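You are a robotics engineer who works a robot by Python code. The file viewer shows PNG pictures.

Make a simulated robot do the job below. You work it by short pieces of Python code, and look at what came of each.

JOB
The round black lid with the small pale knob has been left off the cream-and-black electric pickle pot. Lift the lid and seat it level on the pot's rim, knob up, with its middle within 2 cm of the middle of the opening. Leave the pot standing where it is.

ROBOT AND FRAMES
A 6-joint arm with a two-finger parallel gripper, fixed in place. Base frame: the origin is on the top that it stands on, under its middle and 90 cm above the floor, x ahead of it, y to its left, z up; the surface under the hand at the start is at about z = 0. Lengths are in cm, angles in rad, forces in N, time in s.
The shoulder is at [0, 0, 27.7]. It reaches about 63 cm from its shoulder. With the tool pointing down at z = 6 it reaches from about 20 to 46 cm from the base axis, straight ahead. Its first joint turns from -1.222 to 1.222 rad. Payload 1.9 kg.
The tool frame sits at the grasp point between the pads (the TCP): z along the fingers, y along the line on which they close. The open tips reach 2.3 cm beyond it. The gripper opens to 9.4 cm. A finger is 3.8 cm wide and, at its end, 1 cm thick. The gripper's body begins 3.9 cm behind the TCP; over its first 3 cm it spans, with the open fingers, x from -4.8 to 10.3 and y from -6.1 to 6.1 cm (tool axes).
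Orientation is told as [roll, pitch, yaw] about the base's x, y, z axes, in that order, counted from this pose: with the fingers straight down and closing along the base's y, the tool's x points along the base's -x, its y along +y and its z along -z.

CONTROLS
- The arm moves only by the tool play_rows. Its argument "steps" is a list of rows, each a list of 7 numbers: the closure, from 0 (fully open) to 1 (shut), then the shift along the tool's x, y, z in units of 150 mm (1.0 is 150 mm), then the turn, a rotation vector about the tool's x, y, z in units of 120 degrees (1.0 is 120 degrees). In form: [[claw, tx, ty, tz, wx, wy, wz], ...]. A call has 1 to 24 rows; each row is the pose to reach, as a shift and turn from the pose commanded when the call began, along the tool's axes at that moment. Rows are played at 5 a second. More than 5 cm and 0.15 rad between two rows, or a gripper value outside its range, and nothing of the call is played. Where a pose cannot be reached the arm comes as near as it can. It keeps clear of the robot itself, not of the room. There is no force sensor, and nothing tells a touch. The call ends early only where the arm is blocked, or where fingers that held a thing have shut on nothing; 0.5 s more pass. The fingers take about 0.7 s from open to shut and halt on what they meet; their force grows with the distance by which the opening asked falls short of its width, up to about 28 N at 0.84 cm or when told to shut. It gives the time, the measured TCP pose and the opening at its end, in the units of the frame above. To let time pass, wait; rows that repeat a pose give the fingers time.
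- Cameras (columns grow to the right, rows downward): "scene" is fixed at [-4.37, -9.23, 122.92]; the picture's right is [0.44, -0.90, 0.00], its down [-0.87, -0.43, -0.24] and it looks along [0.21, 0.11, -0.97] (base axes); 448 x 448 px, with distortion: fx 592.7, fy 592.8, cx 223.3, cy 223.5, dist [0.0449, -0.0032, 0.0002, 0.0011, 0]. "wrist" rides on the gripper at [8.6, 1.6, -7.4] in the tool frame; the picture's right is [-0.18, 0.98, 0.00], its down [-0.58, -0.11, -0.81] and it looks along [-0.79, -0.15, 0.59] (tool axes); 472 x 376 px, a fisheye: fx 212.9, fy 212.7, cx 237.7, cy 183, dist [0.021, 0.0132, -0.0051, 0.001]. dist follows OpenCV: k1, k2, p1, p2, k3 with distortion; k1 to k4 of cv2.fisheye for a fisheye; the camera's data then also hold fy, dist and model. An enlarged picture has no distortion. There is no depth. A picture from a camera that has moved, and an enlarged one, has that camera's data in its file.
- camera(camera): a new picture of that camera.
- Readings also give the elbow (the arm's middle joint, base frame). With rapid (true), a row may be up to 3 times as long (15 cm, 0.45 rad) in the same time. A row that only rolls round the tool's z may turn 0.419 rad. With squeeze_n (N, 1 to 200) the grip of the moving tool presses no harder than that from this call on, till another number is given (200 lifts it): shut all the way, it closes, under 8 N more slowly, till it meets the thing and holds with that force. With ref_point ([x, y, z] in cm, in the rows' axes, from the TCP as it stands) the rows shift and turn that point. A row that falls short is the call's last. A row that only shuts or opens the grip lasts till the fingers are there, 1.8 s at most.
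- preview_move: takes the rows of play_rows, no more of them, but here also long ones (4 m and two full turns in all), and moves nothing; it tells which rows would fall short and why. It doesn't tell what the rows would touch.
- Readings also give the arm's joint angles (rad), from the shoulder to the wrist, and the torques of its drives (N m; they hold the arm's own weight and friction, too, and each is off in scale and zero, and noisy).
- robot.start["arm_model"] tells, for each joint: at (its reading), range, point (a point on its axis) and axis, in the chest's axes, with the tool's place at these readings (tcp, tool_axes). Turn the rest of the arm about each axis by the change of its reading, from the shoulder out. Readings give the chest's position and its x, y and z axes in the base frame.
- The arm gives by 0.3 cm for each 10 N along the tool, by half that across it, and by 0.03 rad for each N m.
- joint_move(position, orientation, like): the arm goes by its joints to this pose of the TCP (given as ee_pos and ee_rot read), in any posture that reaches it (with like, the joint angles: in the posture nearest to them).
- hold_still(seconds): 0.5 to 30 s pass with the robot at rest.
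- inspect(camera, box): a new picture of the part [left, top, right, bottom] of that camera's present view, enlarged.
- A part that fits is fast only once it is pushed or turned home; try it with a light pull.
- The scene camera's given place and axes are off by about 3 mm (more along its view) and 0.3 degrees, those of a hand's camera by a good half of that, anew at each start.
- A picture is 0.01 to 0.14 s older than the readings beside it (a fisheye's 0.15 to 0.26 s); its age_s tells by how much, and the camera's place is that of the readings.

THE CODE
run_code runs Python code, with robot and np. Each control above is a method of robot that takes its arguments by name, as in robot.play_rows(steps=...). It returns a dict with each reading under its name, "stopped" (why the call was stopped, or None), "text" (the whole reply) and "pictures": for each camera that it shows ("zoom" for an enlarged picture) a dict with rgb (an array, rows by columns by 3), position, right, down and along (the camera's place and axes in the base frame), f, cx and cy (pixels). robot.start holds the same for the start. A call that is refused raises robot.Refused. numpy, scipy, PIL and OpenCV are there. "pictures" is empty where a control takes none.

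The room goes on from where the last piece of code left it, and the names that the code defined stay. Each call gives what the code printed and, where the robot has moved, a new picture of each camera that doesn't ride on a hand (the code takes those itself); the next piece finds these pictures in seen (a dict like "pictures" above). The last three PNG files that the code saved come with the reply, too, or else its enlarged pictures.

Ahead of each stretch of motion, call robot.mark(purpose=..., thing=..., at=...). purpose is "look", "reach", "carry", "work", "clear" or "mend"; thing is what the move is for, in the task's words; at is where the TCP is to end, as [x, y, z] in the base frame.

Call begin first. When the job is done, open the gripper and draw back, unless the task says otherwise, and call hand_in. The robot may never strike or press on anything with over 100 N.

Request:
begin()

```text
The code runs in /workdir/runs/start0.
clock: 0.0
ee_pos: [23.99, 17.33, 32.75]
ee_rot: [0.001, 0.0, 0.001]
width: 9.36
joint angles: [-0.627, 0.274, 0.0, 1.538, -0.471, 1.587, 0.157]
joint torques: [-0.12, -4.41, 0.24, -2.74, 0.01, 0.03, -0.03]
elbow: [7.58, 5.68, 51.52]
chest position: [0.03, 0.05, 27.7]
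chest axes: [[1.0, 0.0, 0.0], [0.0, 1.0, 0.0], [0.0, 0.0, 1.0]]
at 0 s; pictures: scene
```

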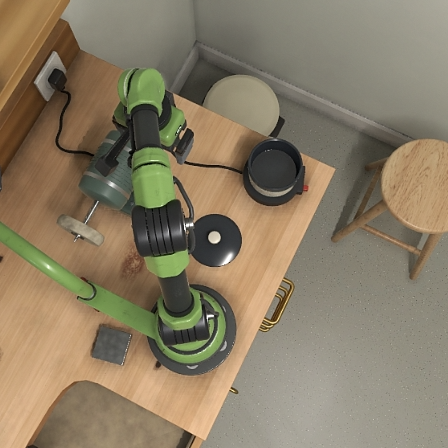

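```python
from PIL import Image
print(robot.start.keys())
print(robot.start['arm_model'])
p=robot.start['pictures']['scene']
print({k:v for k,v in p.items() if k!='rgb'})
z1=robot.inspect(camera='scene',box=[230,125,320,215])
z2=robot.inspect(camera='scene',box=[175,200,255,280])
w0=robot.camera(camera='wrist')
for n,z in (('z1',z1),('z2',z2),('w0',w0)):
    for k,pp in z['pictures'].items():
        print(k,{a:b for a,b in pp.items() if a!='rgb'},pp['rgb'].shape)
        im=Image.fromarray(pp['rgb']); im=im.resize((im.width*2,im.height*2),Image.LANCZOS); im.save(n+'.png')
```

```text
dict_keys(['stopped', 'text', 'clock', 'ee_pos', 'ee_rot', 'width', 'joint angles', 'joint torques', 'elbow', 'chest position', 'chest axes', 'pictures', 'arm_model'])
{'at': [-0.62727, 0.27367, 0.0, 1.53729, -0.47037, 1.58738, 0.15691], 'range': [[-1.18682, 1.18682], [-1.46608, 2.05949], [0.0, 0.0], [0.03491, 2.56563], [-2.86234, 2.86234], [-2.86234, 2.86234], [-3.00197, 3.00197]], 'point': [[0.0, 0.0, -10.7], [0.0, 0.0, 0.0], [1.69, 1.23, 7.44], [7.53, 5.46, 24.15], [13.1, 9.49, 24.97], [23.92, 17.34, 21.7], [23.92, 17.34, 15.7]], 'axis': [[0.0, 0.0, -1.0], [-0.5869, 0.8096, 0.0], [0.0, 0.0, 0.0], [-0.5869, 0.8096, 0.0], [0.7864, 0.5701, -0.2378], [-0.1353, 0.8553, -0.5001], [0.0, 0.0, -1.0]], 'slides': [False, False, False, False, False, False, False], 'tcp': [23.92, 17.34, 5.0], 'tool_axes': [[-1.0, 0.0, 0.0], [0.0, 1.0, 0.0], [0.0, 0.0, -1.0]]}
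{'position': array([ -4.37,  -9.23, 122.92]), 'right': array([ 0.4439, -0.8961,  0.    ]), 'down': array([-0.8706, -0.4313, -0.2369]), 'along': array([ 0.2123,  0.1052, -0.9715]), 'f': 592.7, 'cx': 223.3, 'cy': 223.5, 'fy': 592.8, 'dist': array([ 0.0449, -0.0032,  0.0002,  0.0011,  0.    ]), 'model': 'radial', 'age_s': 0.117}
zoom {'position': array([ -4.37,  -9.23, 122.92]), 'right': array([ 0.4439, -0.8961,  0.    ]), 'down': array([-0.8706, -0.4313, -0.2369]), 'along': array([ 0.2123,  0.1052, -0.9715]), 'f': 2953.5, 'cx': -33.2, 'cy': 490.2, 'age_s': 0.117} (448, 448, 3)
zoom {'position': array([ -4.37,  -9.23, 122.92]), 'right': array([ 0.4439, -0.8961,  0.    ]), 'down': array([-0.8706, -0.4313, -0.2369]), 'along': array([ 0.2123,  0.1052, -0.9715]), 'f': 3320.6, 'cx': 270.6, 'cy': 131.4, 'age_s': 0.117} (448, 448, 3)
wrist {'position': array([15.34, 18.86, 40.21]), 'right': array([ 0.1847,  0.9828, -0.001 ]), 'down': array([ 0.5815, -0.1085,  0.8063]), 'along': array([ 0.7923, -0.1495, -0.5915]), 'f': 212.9, 'cx': 237.7, 'cy': 183.0, 'fy': 212.7, 'dist': array([ 0.021 ,  0.0132, -0.0051,  0.001 ]), 'model': 'fisheye', 'age_s': 0.202} (376, 472, 3)
at 0 s; pictures: z1.png, z2.png, w0.png
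```

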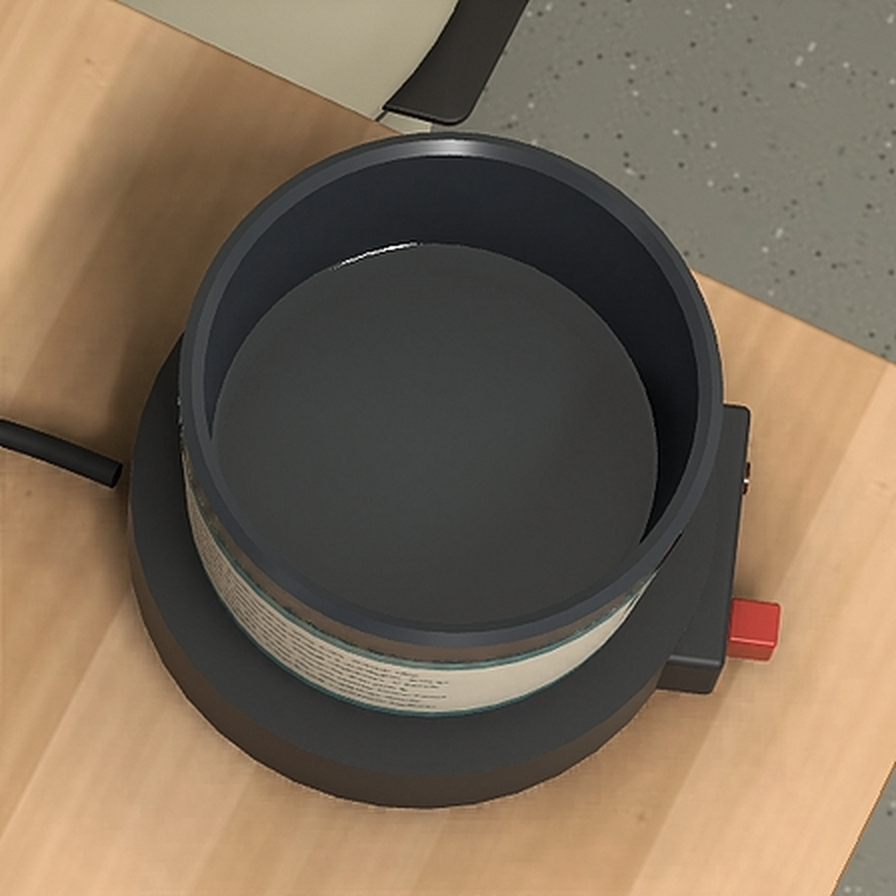

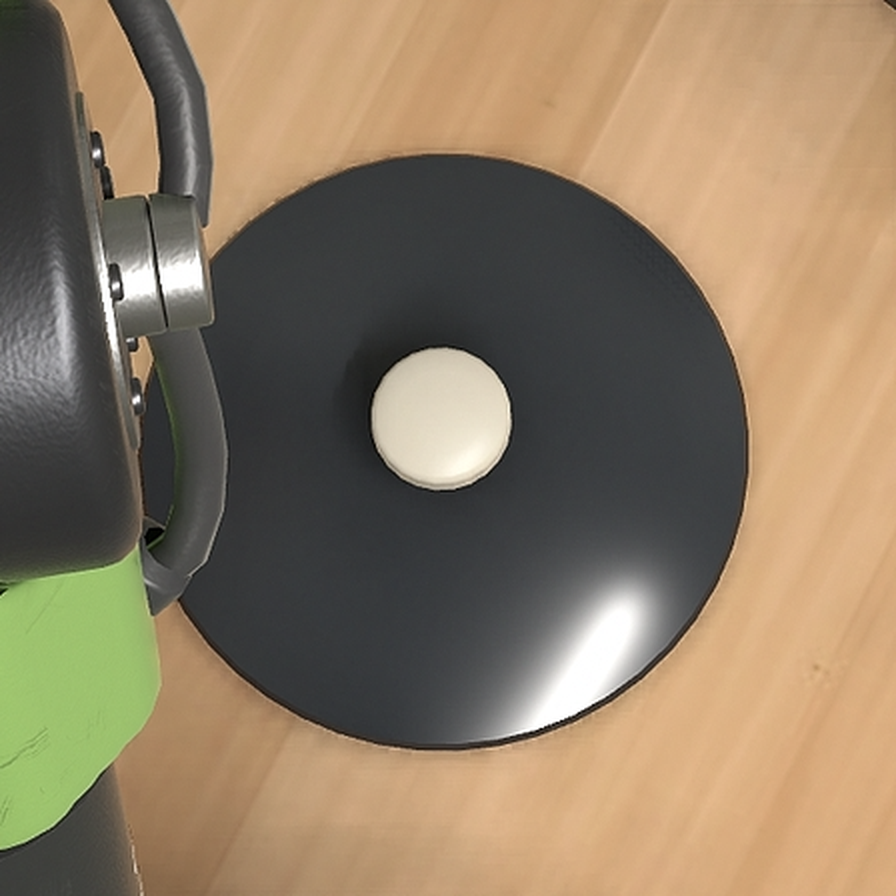

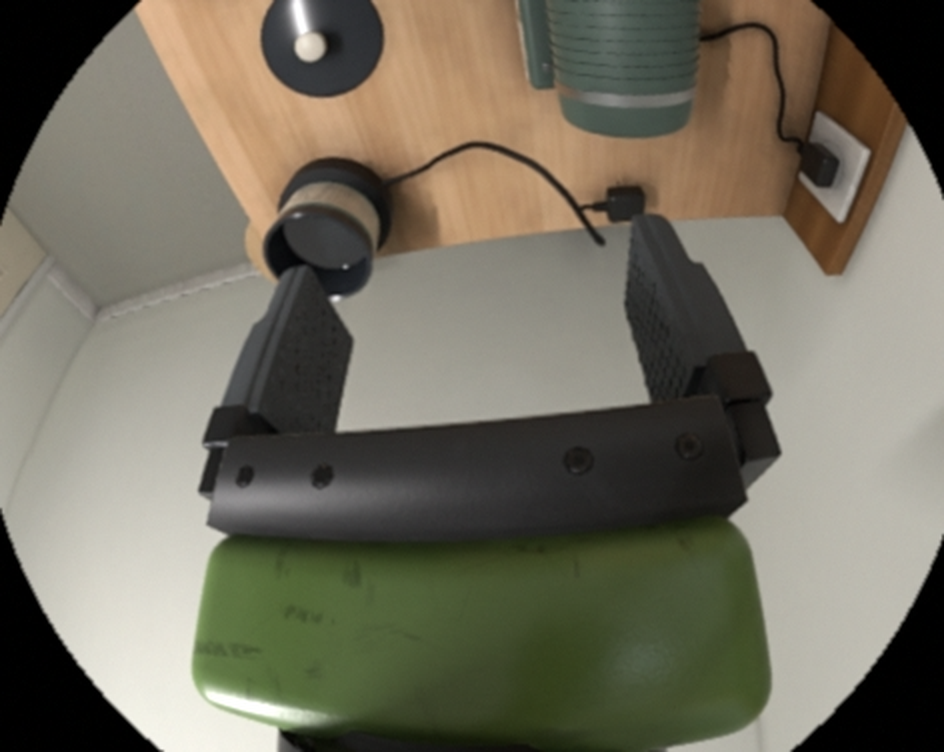

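```python
import cv2
def ray(p,u,v):
    fy=p.get('fy',p['f'])
    K=np.array([[p['f'],0,p['cx']],[0,fy,p['cy']],[0,0,1.]])
    pt=np.array([[[u,v]]],float)
    if p.get('model')=='fisheye': x,y=cv2.fisheye.undistortPoints(pt,K,np.array(p['dist']))[0,0]
    elif 'dist' in p: x,y=cv2.undistortPoints(pt,K,np.array(p['dist']))[0,0]
    else: x,y=(u-p['cx'])/p['f'],(v-p['cy'])/fy
    d=x*np.array(p['right'])+y*np.array(p['down'])+np.array(p['along'])
    return np.array(p['position'],float),d/np.linalg.norm(d)
def atz(p,u,v,z):
    o,d=ray(p,u,v); return o+d*(z-o[2])/d[2]
def tri(rs):
    A=sum(np.eye(3)-np.outer(d,d) for o,d in rs); b=sum((np.eye(3)-np.outer(d,d))@o for o,d in rs)
    X=np.linalg.solve(A,b); return X,[np.linalg.norm(np.cross(X-o,d)) for o,d in rs]
def save(pp,n,s=2):
    im=Image.fromarray(pp['rgb']); im.resize((im.width*s,im.height*s),Image.LANCZOS).save(n)
Z1=z1['pictures']['zoom'];Z2=z2['pictures']['zoom'];W0=w0['pictures']['wrist']
print('knob',tri([ray(Z2,441/2,417/2),ray(W0,310/2,46/2)]))
for z in (0,1,2): print(z,[atz(Z2,u/2,v/2,z).round(2) for u,v in ((444,451),(748,445),(444,154),(444,749))])
for z in (6,8,10,12,14): print(z,[atz(Z1,u/2,v/2,z).round(2) for u,v in ((452,388),(181,388),(723,388))])
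wa=robot.inspect(camera='wrist',box=[115,70,205,160])['pictures']['zoom']
wb=robot.inspect(camera='wrist',box=[122,0,202,70])['pictures']['zoom']
save(wa,'wa.png');save(wb,'wb.png')
for q in (wa,wb): print({a:b for a,b in q.items() if a!='rgb'},q['rgb'].shape)
```

```text
knob (array([18.76448495,  4.13887459,  2.38799561]), [np.float64(0.2628762396017352), np.float64(0.26287623960173273)])
0 [array([18.39,  4.1 ,  0.  ]), array([21.05, -1.  ,  0.  ]), array([23.59,  6.7 ,  0.  ]), array([13.29,  1.55,  0.  ])]
1 [array([18.21,  3.99,  1.  ]), array([20.84, -1.07,  1.  ]), array([23.36,  6.57,  1.  ]), array([13.15,  1.46,  1.  ])]
2 [array([18.02,  3.88,  2.  ]), array([20.63, -1.14,  2.  ]), array([23.13,  6.44,  2.  ]), array([13.  ,  1.38,  2.  ])]
6 [array([37.4 , -0.62,  6.  ]), array([34.89,  4.45,  6.  ]), array([39.91, -5.69,  6.  ])]
8 [array([36.68, -0.76,  8.  ]), array([34.21,  4.22,  8.  ]), array([39.15, -5.75,  8.  ])]
10 [array([35.97, -0.91, 10.  ]), array([33.54,  3.99, 10.  ]), array([38.4 , -5.81, 10.  ])]
12 [array([35.25, -1.06, 12.  ]), array([32.87,  3.75, 12.  ]), array([37.64, -5.87, 12.  ])]
14 [array([34.54, -1.21, 14.  ]), array([32.2 ,  3.52, 14.  ]), array([36.88, -5.93, 14.  ])]
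{'position': array([15.34, 18.86, 40.21]), 'right': array([ 0.1847,  0.9828, -0.001 ]), 'down': array([ 0.5815, -0.1085,  0.8063]), 'along': array([ 0.7923, -0.1495, -0.5915]), 'f': 844.2, 'cx': 603.1, 'cy': 560.1, 'age_s': 0.202} (472, 472, 3)
{'position': array([15.34, 18.86, 40.21]), 'right': array([ 0.1847,  0.9828, -0.001 ]), 'down': array([ 0.5815, -0.1085,  0.8063]), 'along': array([ 0.7923, -0.1495, -0.5915]), 'f': 678.4, 'cx': 573.9, 'cy': 871.1, 'age_s': 0.202} (472, 472, 3)
at 0 s; pictures: wa.png, wb.png
```

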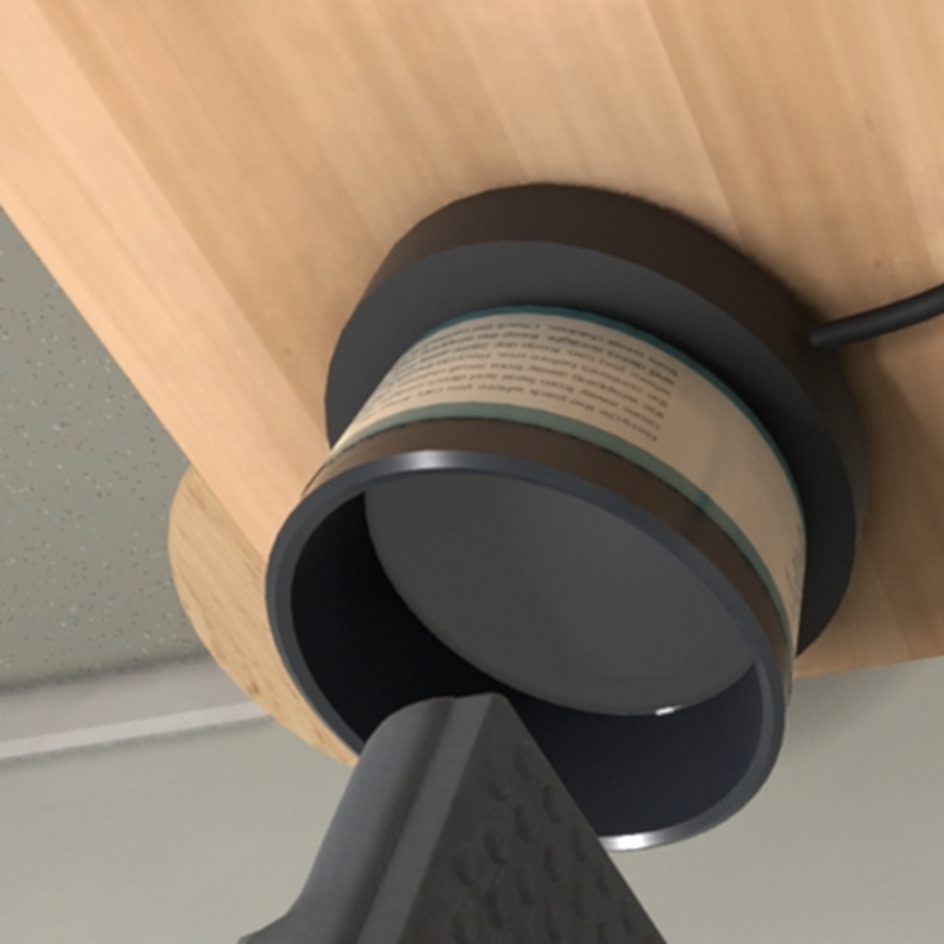

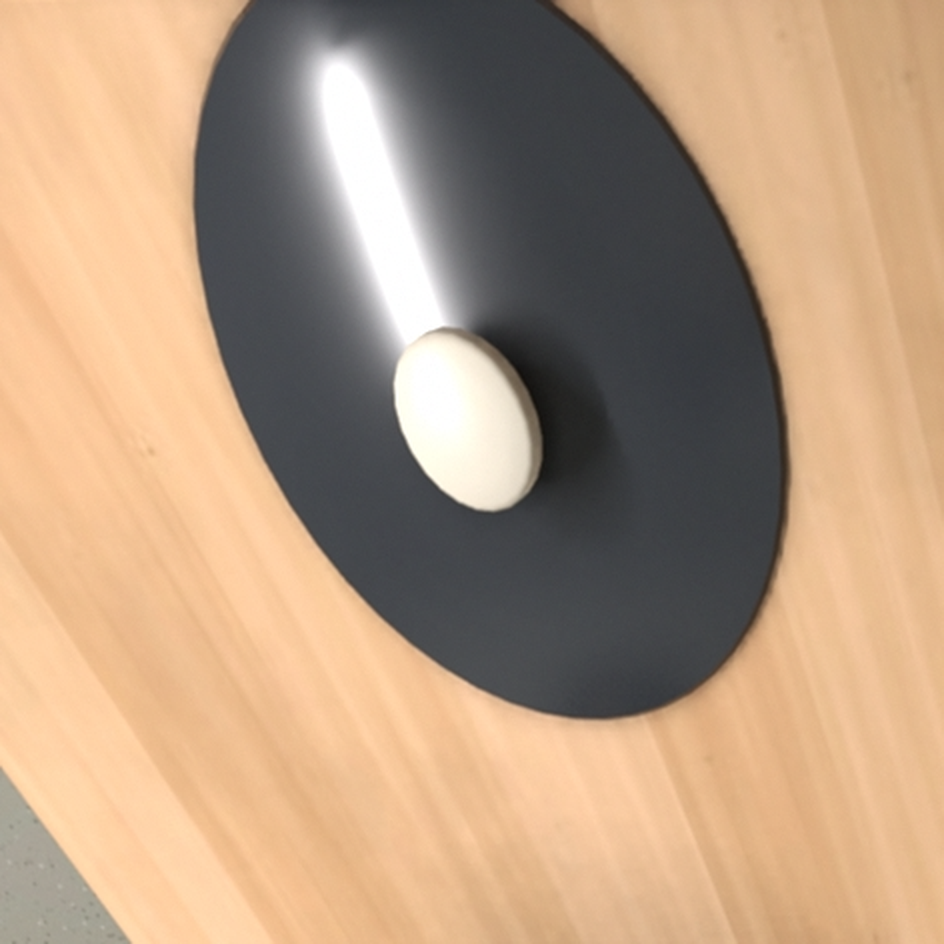

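```python
from scipy.optimize import least_squares
def cfit(P):
    P=np.array(P)[:,:2]; A=np.c_[2*P,np.ones(len(P))]; b=(P**2).sum(1); s=np.linalg.lstsq(A,b,rcond=None)[0]
    r=np.sqrt(s[2]+s[0]**2+s[1]**2); return np.array([s[0],s[1],r,np.std(np.linalg.norm(P-s[:2],axis=1))])
def cz(p,pts,z,s=2): return cfit([atz(p,(u+.5)/s-.5,(v+.5)/s-.5,z) for u,v in pts]).round(2)
rimS=[(452,132),(723,395),(181,375),(452,645),(300,173),(640,205),(250,551),(650,560)]
rimW=[(266,595),(430,451),(600,492),(785,715),(630,850),(320,718),(310,498),(740,610),(740,812)]
print('rim')
for z in (8,9,10,11,12,13): print(z,cz(Z1,rimS,z),cz(wa,rimW,z))
baseS=[(430,807),(300,781),(200,705),(145,610),(560,775),(650,702)]
baseW=[(550,183),(450,203),(385,260),(650,203),(740,253),(810,323)]
print('base')
for z in (-1,0,1): print(z,cz(Z1,baseS,z),cz(wa,baseW,z))
lidS=[(444,154),(748,445),(444,749),(180,603),(215,257),(660,243),(660,662),(300,716)]
lidW=[(194,200),(250,0),(230,380),(350,586),(600,718),(789,470),(740,245),(560,3),(740,650)]
print('lid')
for z in (-1,0,.5,1,2): print(z,cz(Z2,lidS,z),cz(wb,lidW,z))
kS=[(441,347),(512,418),(441,490),(371,418),(392,367),(491,469)]
kW=[(447,327),(394,390),(490,511),(543,445),(425,472),(510,365)]
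print('knob')
for z in (1,2,2.5,3,3.5,4): print(z,cz(Z2,kS,z),cz(wb,kW,z))
```

```text
rim
8 [36.76 -0.71  5.54  0.04] [38.03 -1.7   5.79  0.07]
9 [ 3.641e+01 -7.900e-01  5.490e+00  3.000e-02] [37.32 -1.06  5.61  0.07]
10 [ 3.605e+01 -8.600e-01  5.450e+00  3.000e-02] [36.62 -0.43  5.43  0.06]
11 [ 3.569e+01 -9.300e-01  5.400e+00  3.000e-02] [35.91  0.21  5.25  0.06]
12 [ 3.533e+01 -1.010e+00  5.350e+00  3.000e-02] [35.21  0.85  5.07  0.06]
13 [ 3.498e+01 -1.080e+00  5.300e+00  3.000e-02] [34.5   1.49  4.89  0.06]
base
-1 [ 3.661e+01 -8.500e-01  6.330e+00  1.000e-02] [37.32 -1.16  6.35  0.  ]
0 [ 3.628e+01 -9.200e-01  6.280e+00  1.000e-02] [36.79 -0.67  6.2   0.  ]
1 [ 3.595e+01 -9.900e-01  6.230e+00  1.000e-02] [36.25 -0.19  6.04  0.  ]
lid
-1 [1.861e+01 4.250e+00 5.810e+00 1.000e-02] [19.07  3.93  5.98  0.03]
0 [1.842e+01 4.140e+00 5.760e+00 1.000e-02] [18.98  4.3   5.83  0.03]
0.5 [1.833e+01 4.080e+00 5.740e+00 1.000e-02] [18.94  4.48  5.76  0.03]
1 [1.824e+01 4.030e+00 5.710e+00 1.000e-02] [18.89  4.66  5.69  0.03]
2 [1.805e+01 3.920e+00 5.670e+00 1.000e-02] [18.8   5.02  5.54  0.02]
knob
1 [18.75  4.33  1.35  0.02] [19.17  3.59  1.45  0.03]
2 [18.56  4.22  1.34  0.02] [19.07  3.98  1.41  0.03]
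2.5 [18.47  4.16  1.33  0.02] [19.02  4.17  1.39  0.03]
3 [18.37  4.11  1.33  0.02] [18.97  4.37  1.37  0.03]
3.5 [18.28  4.05  1.32  0.02] [18.92  4.56  1.35  0.03]
4 [18.18  4.    1.32  0.02] [18.88  4.76  1.33  0.03]
at 0 s; pictures: none, as the robot has not moved
```

```python
from scipy.spatial.transform import Rotation as Rot, Slerp
R0=np.diag([-1.,1,-1])
def Rm(rpy): return Rot.from_euler('xyz',rpy).as_matrix()@R0
cmd={'p':np.array(robot.start['ee_pos'],float),'R':Rm(robot.start['ee_rot'])}
def row(c,p,R):
    t=cmd['R'].T@(np.array(p,float)-cmd['p'])/15
    w=Rot.from_matrix(cmd['R'].T@R).as_rotvec()/np.radians(120)
    return [float(c),*map(float,t),*map(float,w)]
for yaw in (0,0.22,-0.6,0.9,-1.2,1.57):
    R=Rm([0,0,yaw])
    r=robot.preview_move(steps=[row(.4,[19,4.3,12],R),row(.4,[18.9,4.3,7],R),row(.4,[18.9,4.3,4],R),row(.7,[20,4.3,12],R),row(.7,[24,3,17],R),row(.7,[36.6,-.6,17],R),row(.7,[36.6,-.6,13.5],R)])
    print(yaw,r['text'])
```

```text
0 every row is in reach
0.22 every row is in reach
-0.6 every row is in reach
0.9 every row is in reach
-1.2 every row is in reach
1.57 every row is in reach
at 0 s; pictures: scene
```

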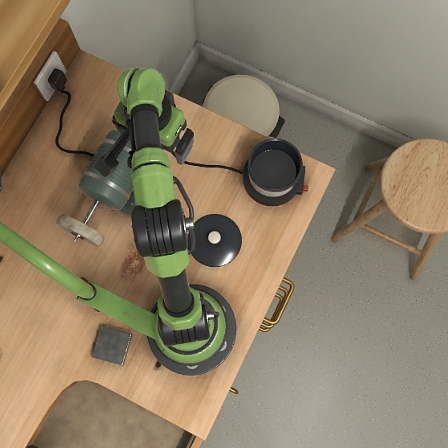

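```python
cmd['c']=0.0
def bez(P,t):
    P=[np.array(p,float) for p in P]
    while len(P)>1: P=[(1-t)*a+t*b for a,b in zip(P[:-1],P[1:])]
    return P[0]
def go(ctrl,n,c=None,rpy=(0,0,0),prev=False,**kw):
    c0=cmd['c']; c=c0 if c is None else c
    P=[cmd['p']]+list(ctrl); ts=np.linspace(0,1,400); Q=np.array([bez(P,t) for t in ts])
    L=np.r_[0,np.cumsum(np.linalg.norm(np.diff(Q,axis=0),axis=1))]
    R1=Rm(rpy); sl=Slerp([0,1],Rot.from_matrix([cmd['R'],R1])); rows=[];pts=[]
    for i in range(1,n+1):
        s=.5-.5*np.cos(np.pi*i/n)
        p=np.array([np.interp(s*L[-1],L,Q[:,k]) for k in range(3)]); pts.append(p)
        rows.append(row(c0+(c-c0)*s,p,sl(s).as_matrix()))
    if prev:
        print(np.round(pts,1)); print(robot.preview_move(steps=rows)['text']); return
    r=robot.play_rows(steps=rows,**kw); print(r['text'])
    if r['stopped']: cmd['p']=np.array(r['ee_pos'],float); cmd['R']=Rm(r['ee_rot'])
    else: cmd['p']=np.array(ctrl[-1],float); cmd['R']=R1
    cmd['c']=c
    return r
robot.mark(purpose='reach',thing='the lid, by its pale knob',at=[18.9,4.3,4.0])
r=go([[19.5,5.5,26],[18.9,4.3,18],[18.9,4.3,8.5]],14,c=0.42)
W1=robot.camera(camera='wrist')['pictures']['wrist']; save(W1,'w1.png')
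```

```text
clock: 3.2
ee_pos: [18.9, 4.26, 8.53]
ee_rot: [0.001, 0.0, 0.003]
width: 5.52
joint angles: [-0.222, 0.716, 0.0, 2.512, 0.024, -0.099, 0.246]
joint torques: [-0.31, -3.51, 0.27, 0.38, 0.07, -0.05, -0.08]
elbow: [18.7, 4.1, 45.5]
joints allow a turn about the tool's z of: [2.793, -3.316]
chest position: [0.03, 0.05, 27.7]
chest axes: [[1.0, 0.0, 0.0], [0.0, 1.0, 0.0], [0.0, 0.0, 1.0]]
at 3 s; pictures: scene, w1.png
```

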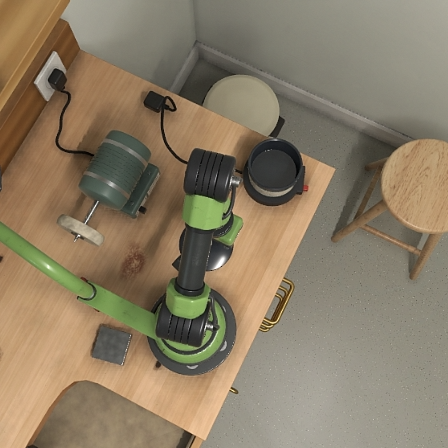

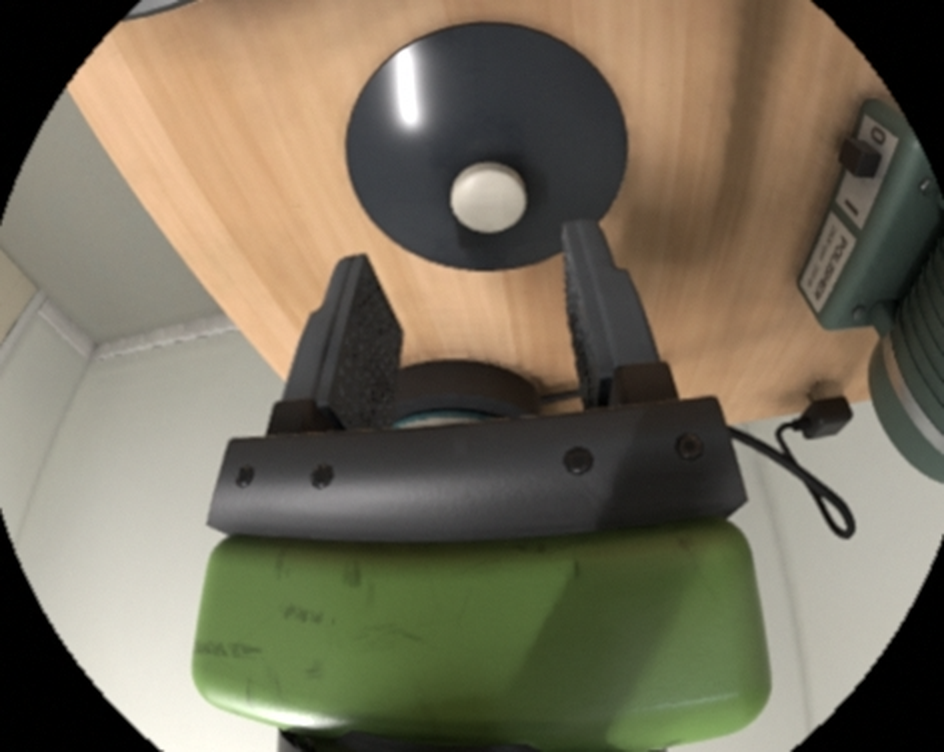

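```python
wc=robot.inspect(camera='wrist',box=[165,0,325,150])['pictures']['zoom']; save(wc,'wc.png')
wd=robot.inspect(camera='wrist',box=[210,62,280,132])['pictures']['zoom']; save(wd,'wd.png')
print(wc['position'])
```

```text
[10.3   5.95 15.98]
at 4 s; pictures: wc.png, wd.png
```

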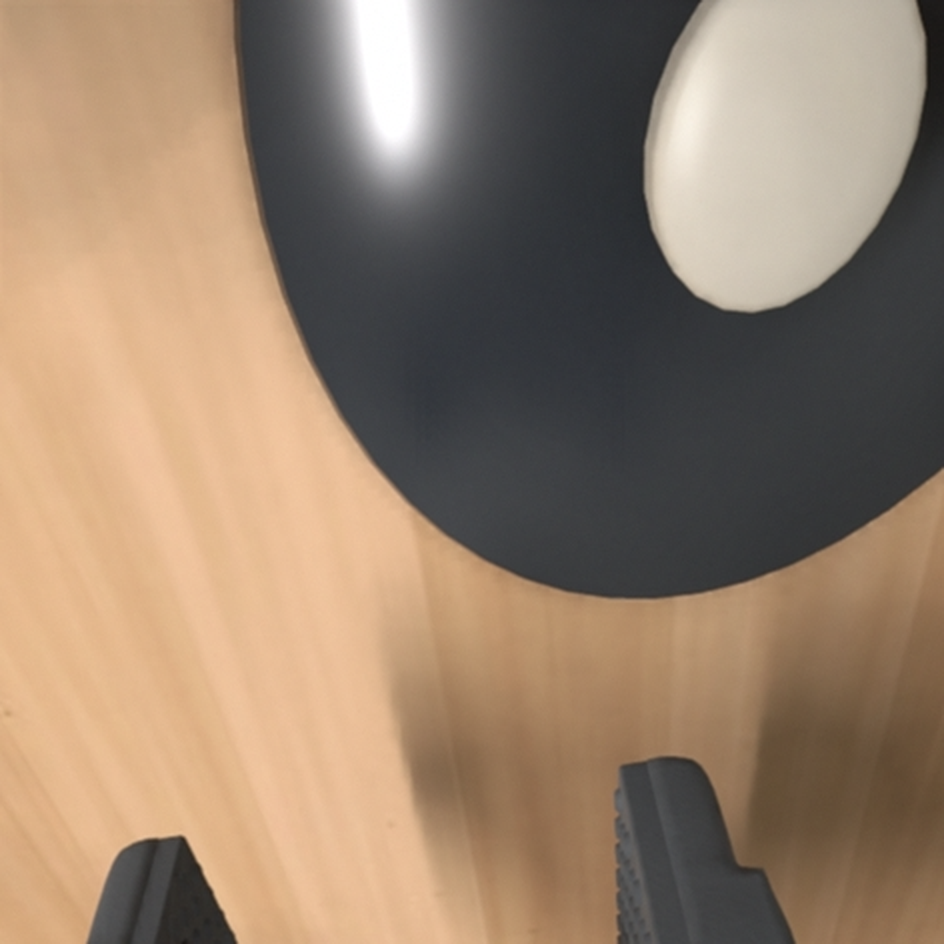

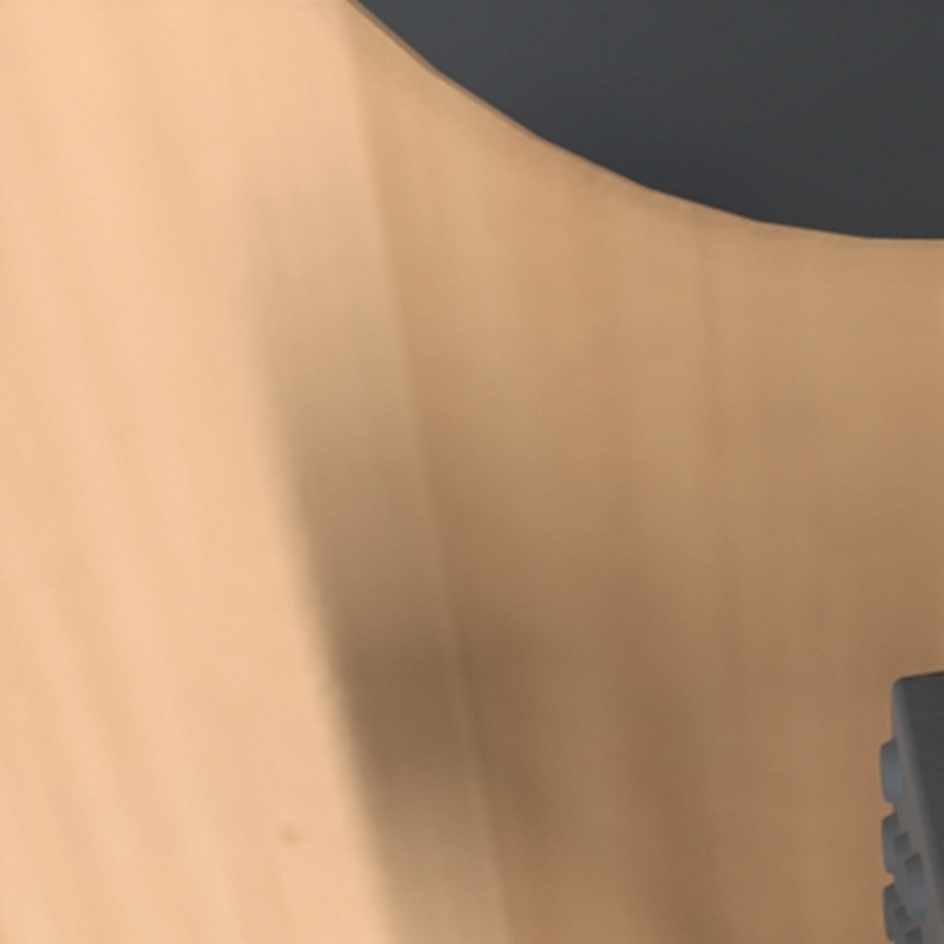

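```python
r=robot.camera(camera='wrist'); print(r['text']); W2=r['pictures']['wrist']; save(W2,'w2.png')
S2=robot.camera(camera='scene')['pictures']['scene']; save(S2,'s2.png')
Z3=robot.inspect(camera='scene',box=[140,190,270,320])['pictures']['zoom']; save(Z3,'z3.png')
for q in (W1,wc,wd,W2): print({a:b for a,b in q.items() if a!='rgb'})
```

```text
taken
{'position': array([10.32,  5.95, 15.97]), 'right': array([ 0.1827,  0.9832, -0.0012]), 'down': array([ 0.5823, -0.1072,  0.8058]), 'along': array([ 0.7921, -0.1479, -0.5921]), 'f': 212.9, 'cx': 237.7, 'cy': 183.0, 'fy': 212.7, 'dist': array([ 0.021 ,  0.0132, -0.0051,  0.001 ]), 'model': 'fisheye', 'age_s': 0.185}
{'position': array([10.3 ,  5.95, 15.98]), 'right': array([ 0.1829,  0.9832, -0.0014]), 'down': array([ 0.5826, -0.1072,  0.8056]), 'along': array([ 0.7919, -0.1482, -0.5924]), 'f': 448.3, 'cx': 211.8, 'cy': 541.8, 'age_s': 0.183}
{'position': array([10.3 ,  5.95, 15.98]), 'right': array([ 0.1829,  0.9832, -0.0014]), 'down': array([ 0.5826, -0.1072,  0.8056]), 'along': array([ 0.7919, -0.1482, -0.5924]), 'f': 1185.1, 'cx': 189.0, 'cy': 760.9, 'age_s': 0.183}
{'position': array([10.3 ,  5.95, 15.98]), 'right': array([ 0.1829,  0.9832, -0.0014]), 'down': array([ 0.5826, -0.1072,  0.8056]), 'along': array([ 0.7919, -0.1482, -0.5924]), 'f': 212.9, 'cx': 237.7, 'cy': 183.0, 'fy': 212.7, 'dist': array([ 0.021 ,  0.0132, -0.0051,  0.001 ]), 'model': 'fisheye', 'age_s': 0.183}
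at 4 s; pictures: w2.png, s2.png, z3.png
```

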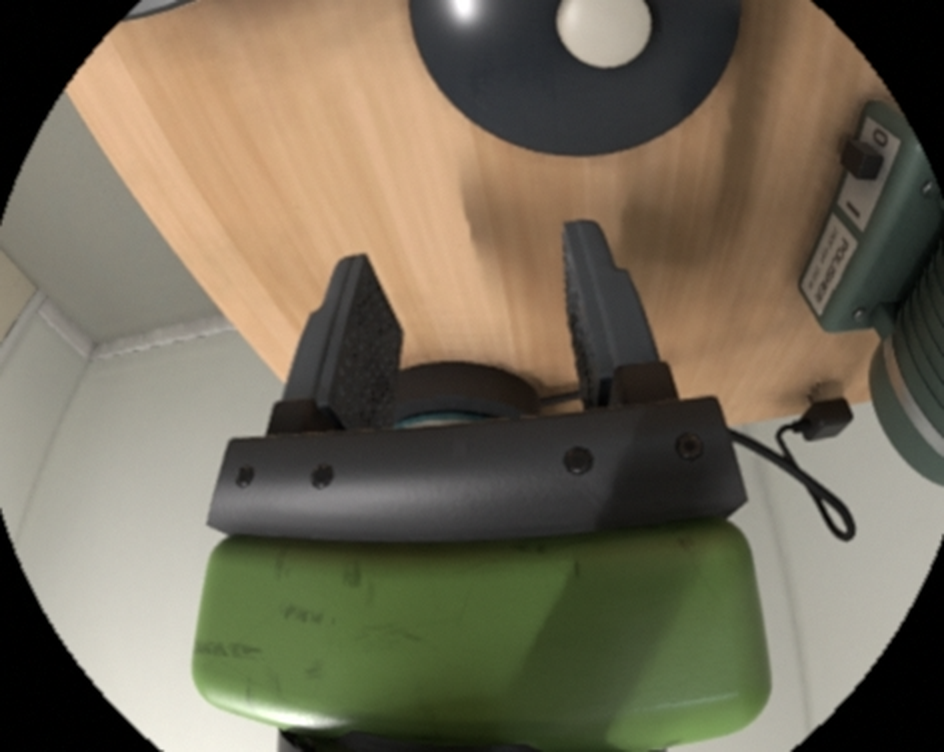

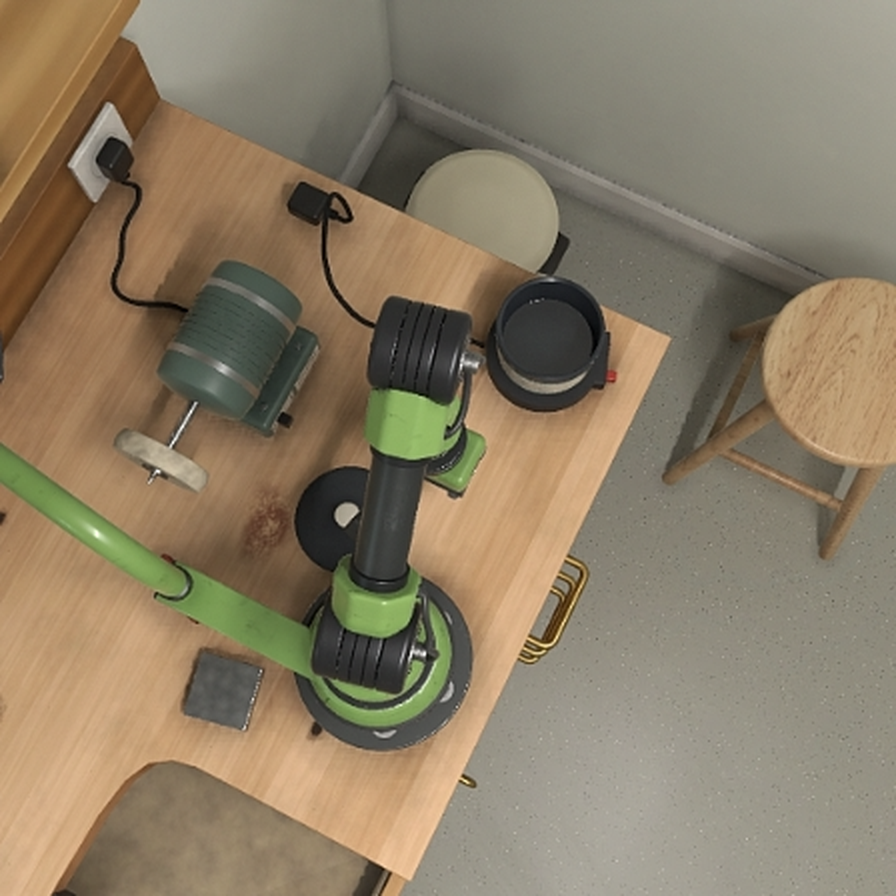

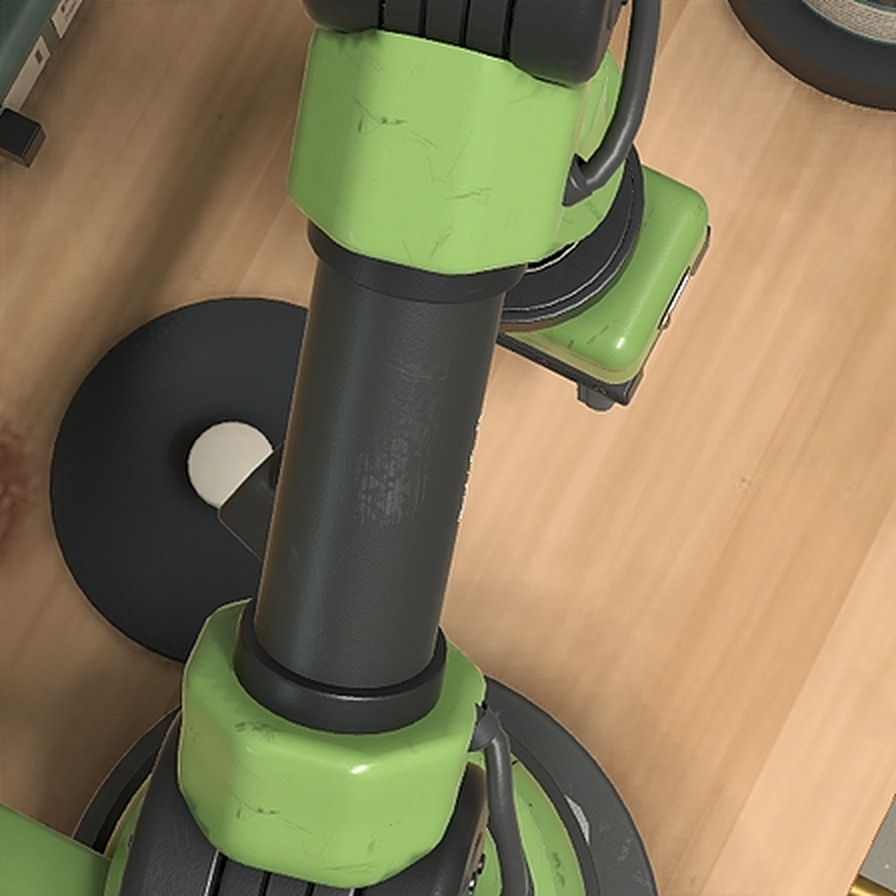

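```python
def contour(p,seed,mask):
    n,lab=cv2.connectedComponents(mask.astype(np.uint8)); m=(lab==lab[seed[1],seed[0]]).astype(np.uint8)
    c=max(cv2.findContours(m,cv2.RETR_EXTERNAL,cv2.CHAIN_APPROX_NONE)[0],key=len)[:,0,:]
    H,W=m.shape; return c[(c[:,0]>3)&(c[:,1]>3)&(c[:,0]<W-4)&(c[:,1]<H-4)]
def up(p,s=4): return cv2.resize(p['rgb'],None,fx=s,fy=s,interpolation=cv2.INTER_CUBIC)[:,:,0]
k1=contour(W1,(488*2,198*2),up(W1)>110)[::6]
k2=contour(W2,(605*2,25*2),up(W2)>110)[::6]
k0=contour(wb,(468*2,420*2),(cv2.resize(wb['rgb'],None,fx=4,fy=4)[:,:,0]>150)); k0=k0[k0[:,1]>350*2][::20]
l1=contour(W1,(550*2,100*2),up(W1)<100); l1=l1[(l1[:,1]<215*2)|((l1[:,0]<555*2)&(l1[:,0]>410*2)&(l1[:,1]<275*2))][::10]
l2=contour(W2,(550*2,110*2),up(W2)<85); l2=l2[(l2[:,1]>80*2)|(l2[:,0]<430*2)|(l2[:,0]>700*2)][::10]
print('knob')
for z in (2,2.5,2.75,3,3.25,3.5): print(z,cz(wb,k0,z,4),cz(W1,k1,z,4),cz(W2,k2,z,4),cz(Z3,[(188,464),(230,421),(270,449),(215,504),(200,434)],z))
print('lid')
for z in (0,.25,.5,1): print(z,cz(wb,lidW,z),cz(W1,l1,z,4),cz(W2,l2,z,4),cz(Z3,[(50,485),(235,297),(300,306),(180,660),(100,355),(100,612)],z))
print('base plate',cz(S2,[(471,665),(385,750),(297,680),(445,603),(446,725),(322,724)],1))
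W3=robot.camera(camera='wrist')['pictures']['wrist']; k3=contour(W3,(605*2,25*2),up(W3)>110)[::6]; print(cz(W3,k3,2.75,4))
```

```text
knob
2 [19.05  3.84  1.33  0.04] [18.73  4.8   1.44  0.05] [1.272e+01 9.370e+00 1.430e+00 1.000e-02] [11.03  9.94  1.29  0.02]
2.5 [19.    4.04  1.31  0.04] [18.43  4.84  1.39  0.05] [1.263e+01 9.250e+00 1.380e+00 1.000e-02] [10.97  9.87  1.28  0.02]
2.75 [18.97  4.13  1.3   0.04] [18.28  4.86  1.36  0.05] [1.259e+01 9.190e+00 1.350e+00 1.000e-02] [10.93  9.83  1.28  0.02]
3 [18.95  4.23  1.3   0.04] [18.13  4.88  1.34  0.05] [1.255e+01 9.130e+00 1.330e+00 1.000e-02] [10.9   9.79  1.28  0.02]
3.25 [18.92  4.33  1.29  0.04] [17.98  4.9   1.31  0.05] [1.25e+01 9.07e+00 1.30e+00 1.00e-02] [10.87  9.75  1.27  0.02]
3.5 [18.9   4.43  1.28  0.04] [17.83  4.92  1.29  0.04] [1.246e+01 9.000e+00 1.280e+00 1.000e-02] [10.84  9.71  1.27  0.02]
lid
0 [18.98  4.3   5.83  0.03] [18.41  5.17  5.51  0.72] [12.29  9.37  6.05  0.11] [10.93  9.85  5.74  0.03]
0.25 [18.96  4.39  5.8   0.03] [18.29  5.19  5.42  0.71] [12.26  9.31  5.96  0.11] [10.9   9.81  5.72  0.03]
0.5 [18.94  4.48  5.76  0.03] [18.16  5.2   5.34  0.7 ] [12.22  9.26  5.86  0.11] [10.87  9.77  5.71  0.03]
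1 [18.89  4.66  5.69  0.03] [17.91  5.22  5.17  0.67] [12.16  9.15  5.67  0.1 ] [10.81  9.69  5.69  0.03]
base plate [-0.6  -0.19  8.73  0.13]
[1.259e+01 9.190e+00 1.360e+00 1.000e-02]
at 4 s; pictures: none, as the robot has not moved
```

```python
np.set_printoptions(suppress=True)
print(robot.hold_still(seconds=0.6)['text'])
W3=robot.camera(camera='wrist')['pictures']['wrist']; save(W3,'w3.png')
Z4=robot.inspect(camera='scene',box=[130,220,210,300])['pictures']['zoom']; save(Z4,'z4.png')
Z5=robot.inspect(camera='scene',box=[40,170,260,390])['pictures']['zoom']; save(Z5,'z5.png')
```

```text
clock: 4.4
ee_pos: [18.88, 4.26, 8.54]
ee_rot: [0.001, 0.0, 0.003]
width: 5.52
joint angles: [-0.222, 0.714, 0.0, 2.513, 0.024, -0.099, 0.244]
joint torques: [-0.17, -3.93, 0.21, 0.15, -0.01, 0.03, -0.04]
elbow: [18.7, 4.1, 45.5]
chest position: [0.03, 0.05, 27.7]
chest axes: [[1.0, 0.0, 0.0], [0.0, 1.0, 0.0], [0.0, 0.0, 1.0]]
at 4 s; pictures: scene, w3.png, z4.png, z5.png
```

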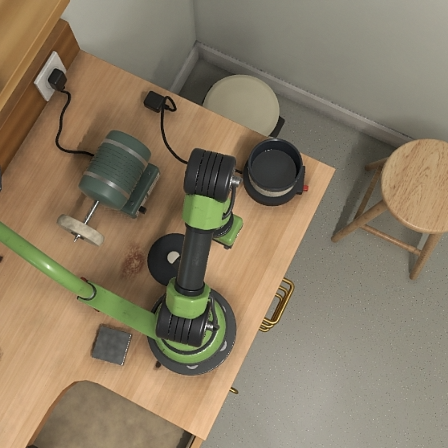

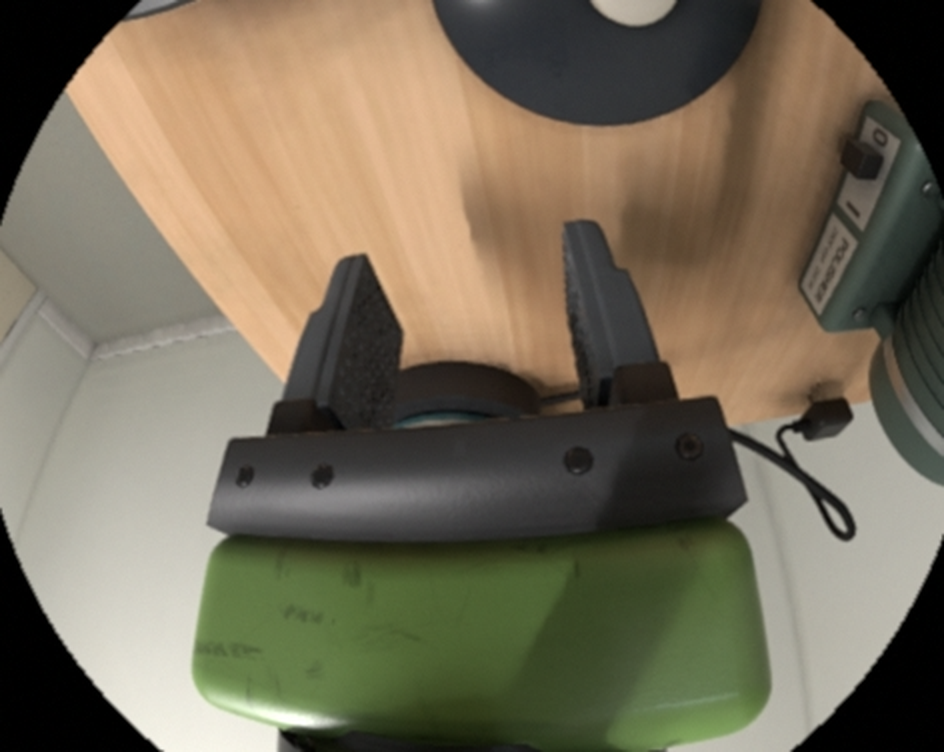

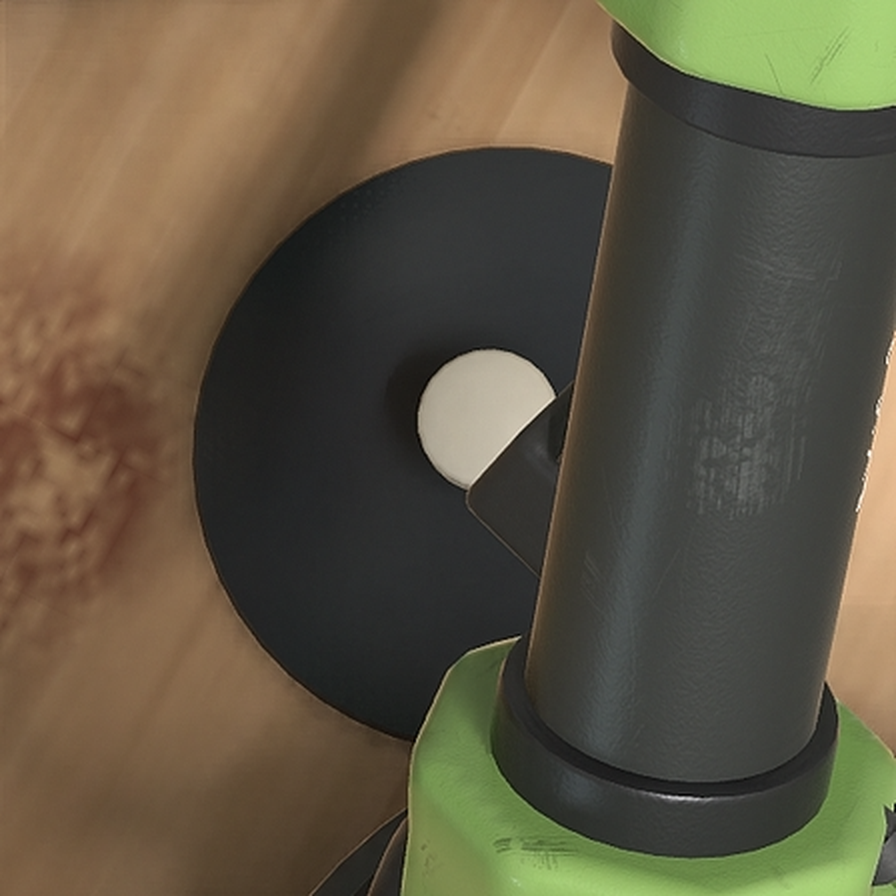

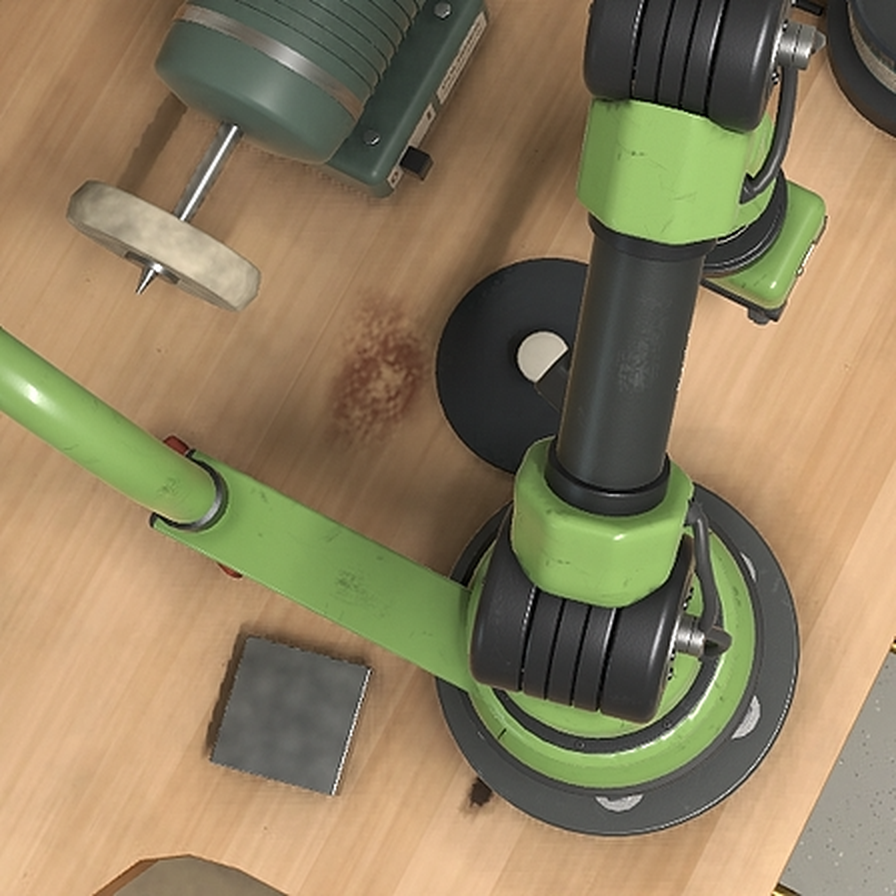

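```python
k3=contour(W3,(635*2,10*2),up(W3)>110)[::4]
l3=contour(W3,(560*2,80*2),up(W3)<75)[::10]
for z in (2.75,3,3.25): print(z,cz(W3,k3,z,4),cz(Z4,[(418,421),(490,348),(555,397),(465,487),(438,370)],z))
for z in (0,.25,.5,.75): print(z,cz(W3,l3,z,4),cz(Z4,[(193,455),(500,146),(611,165),(412,742),(280,236),(280,662)],z))
K=np.array([11.5,10.05])
for yaw in (0,-.3,-.5,-.7,-.85,-1.1,-1.4,-1.8,2.3):
    R=Rm([0,0,yaw])
    r=robot.preview_move(steps=[row(.42,[*K,8],R),row(.42,[*K,4],R),row(.42,[*K,12],R)])
    print(yaw,r['text'])
```

```text
2.75 [11.29 10.09  1.38  0.01] [10.92  9.77  1.31  0.02]
3 [11.27 10.02  1.36  0.01] [10.89  9.74  1.31  0.02]
3.25 [11.25  9.94  1.33  0.01] [10.86  9.7   1.3   0.02]
0 [12.83 10.01  4.5   1.56] [10.93  9.81  5.76  0.03]
0.25 [12.8   9.95  4.43  1.53] [10.9   9.77  5.75  0.03]
0.5 [12.76  9.89  4.36  1.51] [10.87  9.73  5.74  0.03]
0.75 [12.72  9.82  4.29  1.48] [10.83  9.69  5.73  0.03]
0 would fall short: row 1, 2, 3 (row 1: joint 3 at its end (1 is at the shoulder); short by 7.6 cm and 0.0 rad; no clear posture reaches the last pose from here; it does with the tool turned by [-0.192, 0.192, 0.0] rad about the base axes)
-0.3 would fall short: row 1, 2, 3 (row 1: joint 3 at its end (1 is at the shoulder); short by 7.6 cm and 0.244 rad; no clear posture reaches the last pose from here; it does with the tool turned by [-0.244, 0.07, 0.0] rad about the base axes)
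-0.5 would fall short: row 1, 2, 3 (row 1: joint 3 at its end (1 is at the shoulder); short by 7.6 cm and 0.384 rad; no clear posture reaches the last pose from here; it does with the tool turned by [-0.227, 0.122, 0.0] rad about the base axes)
-0.7 would fall short: row 1, 2, 3 (row 1: joint 3 at its end (1 is at the shoulder); short by 7.6 cm and 0.559 rad; no clear posture reaches the last pose from here; it does with the tool turned by [-0.192, 0.175, 0.0] rad about the base axes)
-0.85 would fall short: row 1, 2, 3 (row 1: joint 3 at its end (1 is at the shoulder); short by 7.4 cm and 0.646 rad; no clear posture reaches the last pose from here; it does with the tool turned by [-0.175, 0.192, 0.0] rad about the base axes)
-1.1 would fall short: row 1, 2, 3 (row 1: joint 3 at its end (1 is at the shoulder); short by 7.6 cm and 0.873 rad; no clear posture reaches the last pose from here; it does with the tool turned by [-0.122, 0.227, 0.0] rad about the base axes)
-1.4 would fall short: row 1, 2, 3 (row 1: joint 3 at its end (1 is at the shoulder); short by 7.6 cm and 1.117 rad; no clear posture reaches the last pose from here; it does with the tool turned by [-0.052, 0.262, 0.0] rad about the base axes)
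-1.8 would fall short: row 1, 2, 3 (row 1: joint 3 at its end (1 is at the shoulder); short by 7.4 cm and 1.396 rad; no clear posture reaches the last pose from here; it does with the tool turned by [-0.262, 0.052, 0.0] rad about the base axes)
2.3 would fall short: row 1, 2, 3 (row 1: joint 3 at its end (1 is at the shoulder); short by 7.6 cm and 1.815 rad; no clear posture reaches the last pose from here; it does with the tool turned by [-0.262, 0.017, 0.0] rad about the base axes)
at 4 s; pictures: scene
```

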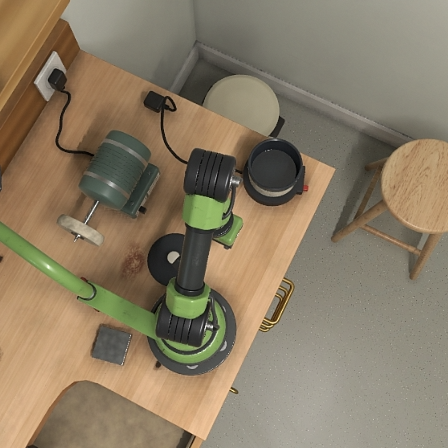

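```python
K=np.array([11.3,10.0,3.05]); az=np.arctan2(K[1],K[0]); print(az)
for th in (.15,.2,.25,.3,.35,.4,.5):
    R=Rm([0,th,az]); T=K-1.3*R[:,2]
    P=np.array([36.6,-.55,12.85])-1.3*R[:,2]
    r=robot.preview_move(steps=[row(.42,T-4*R[:,2],R),row(.42,T,R),row(.7,T+[0,0,3],R),row(.7,T+[5,0,13],R),row(.7,P+[0,0,4],R),row(.7,P,R)])
    print(th,T.round(2),R[:,2].round(2),r['text'])
print('polisher',[atz(Z5,u/2,v/2,z).round(1) for u,v,z in ((385,197,1),(430,170,3),(325,162,9),(256,290,9))])
```

```text
0.7244409133078742
0.15 [11.45 10.13  4.34] [-0.11 -0.1  -0.99] would fall short: row 1, 2, 3 (row 1: the arm would meet the robot's body; short by 2.6 cm and 0.192 rad; another posture of the arm reaches the last pose)
0.2 [11.49 10.17  4.32] [-0.15 -0.13 -0.98] would fall short: row 1, 2, 3, 4, 5, 6 (row 1: joint 3 at its end (1 is at the shoulder); short by 3.7 cm and 0.297 rad; another posture of the arm reaches the last pose)
0.25 [11.54 10.21  4.31] [-0.19 -0.16 -0.97] would fall short: row 1, 2, 3, 4, 5, 6 (row 1: the arm can't take that pose from this posture; short by 6.0 cm and 0.489 rad; another posture of the arm reaches the last pose)
0.3 [11.59 10.25  4.29] [-0.22 -0.2  -0.96] would fall short: row 1, 2, 3, 4, 5, 6 (row 1: the arm can't take that pose from this posture; short by 6.9 cm and 0.576 rad; another posture of the arm reaches the last pose)
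0.35 [11.63 10.3   4.27] [-0.26 -0.23 -0.94] would fall short: row 1, 2, 3, 4, 5, 6 (row 1: the arm can't take that pose from this posture; short by 7.5 cm and 0.663 rad; another posture of the arm reaches the last pose)
0.4 [11.68 10.34  4.25] [-0.29 -0.26 -0.92] would fall short: row 1, 2, 3, 4, 5, 6 (row 1: the arm can't take that pose from this posture; short by 7.8 cm and 0.681 rad; another posture of the arm reaches the last pose)
0.5 [11.77 10.41  4.19] [-0.36 -0.32 -0.88] would fall short: row 1, 2, 3, 4, 5, 6 (row 1: the arm can't take that pose from this posture; short by 8.2 cm and 0.768 rad; another posture of the arm reaches the last pose)
polisher [array([15. , 21.3,  1. ]), array([16.9, 19.4,  3. ]), array([14. , 22.7,  9. ]), array([ 6.9, 22.6,  9. ])]
at 4 s; pictures: scene
```

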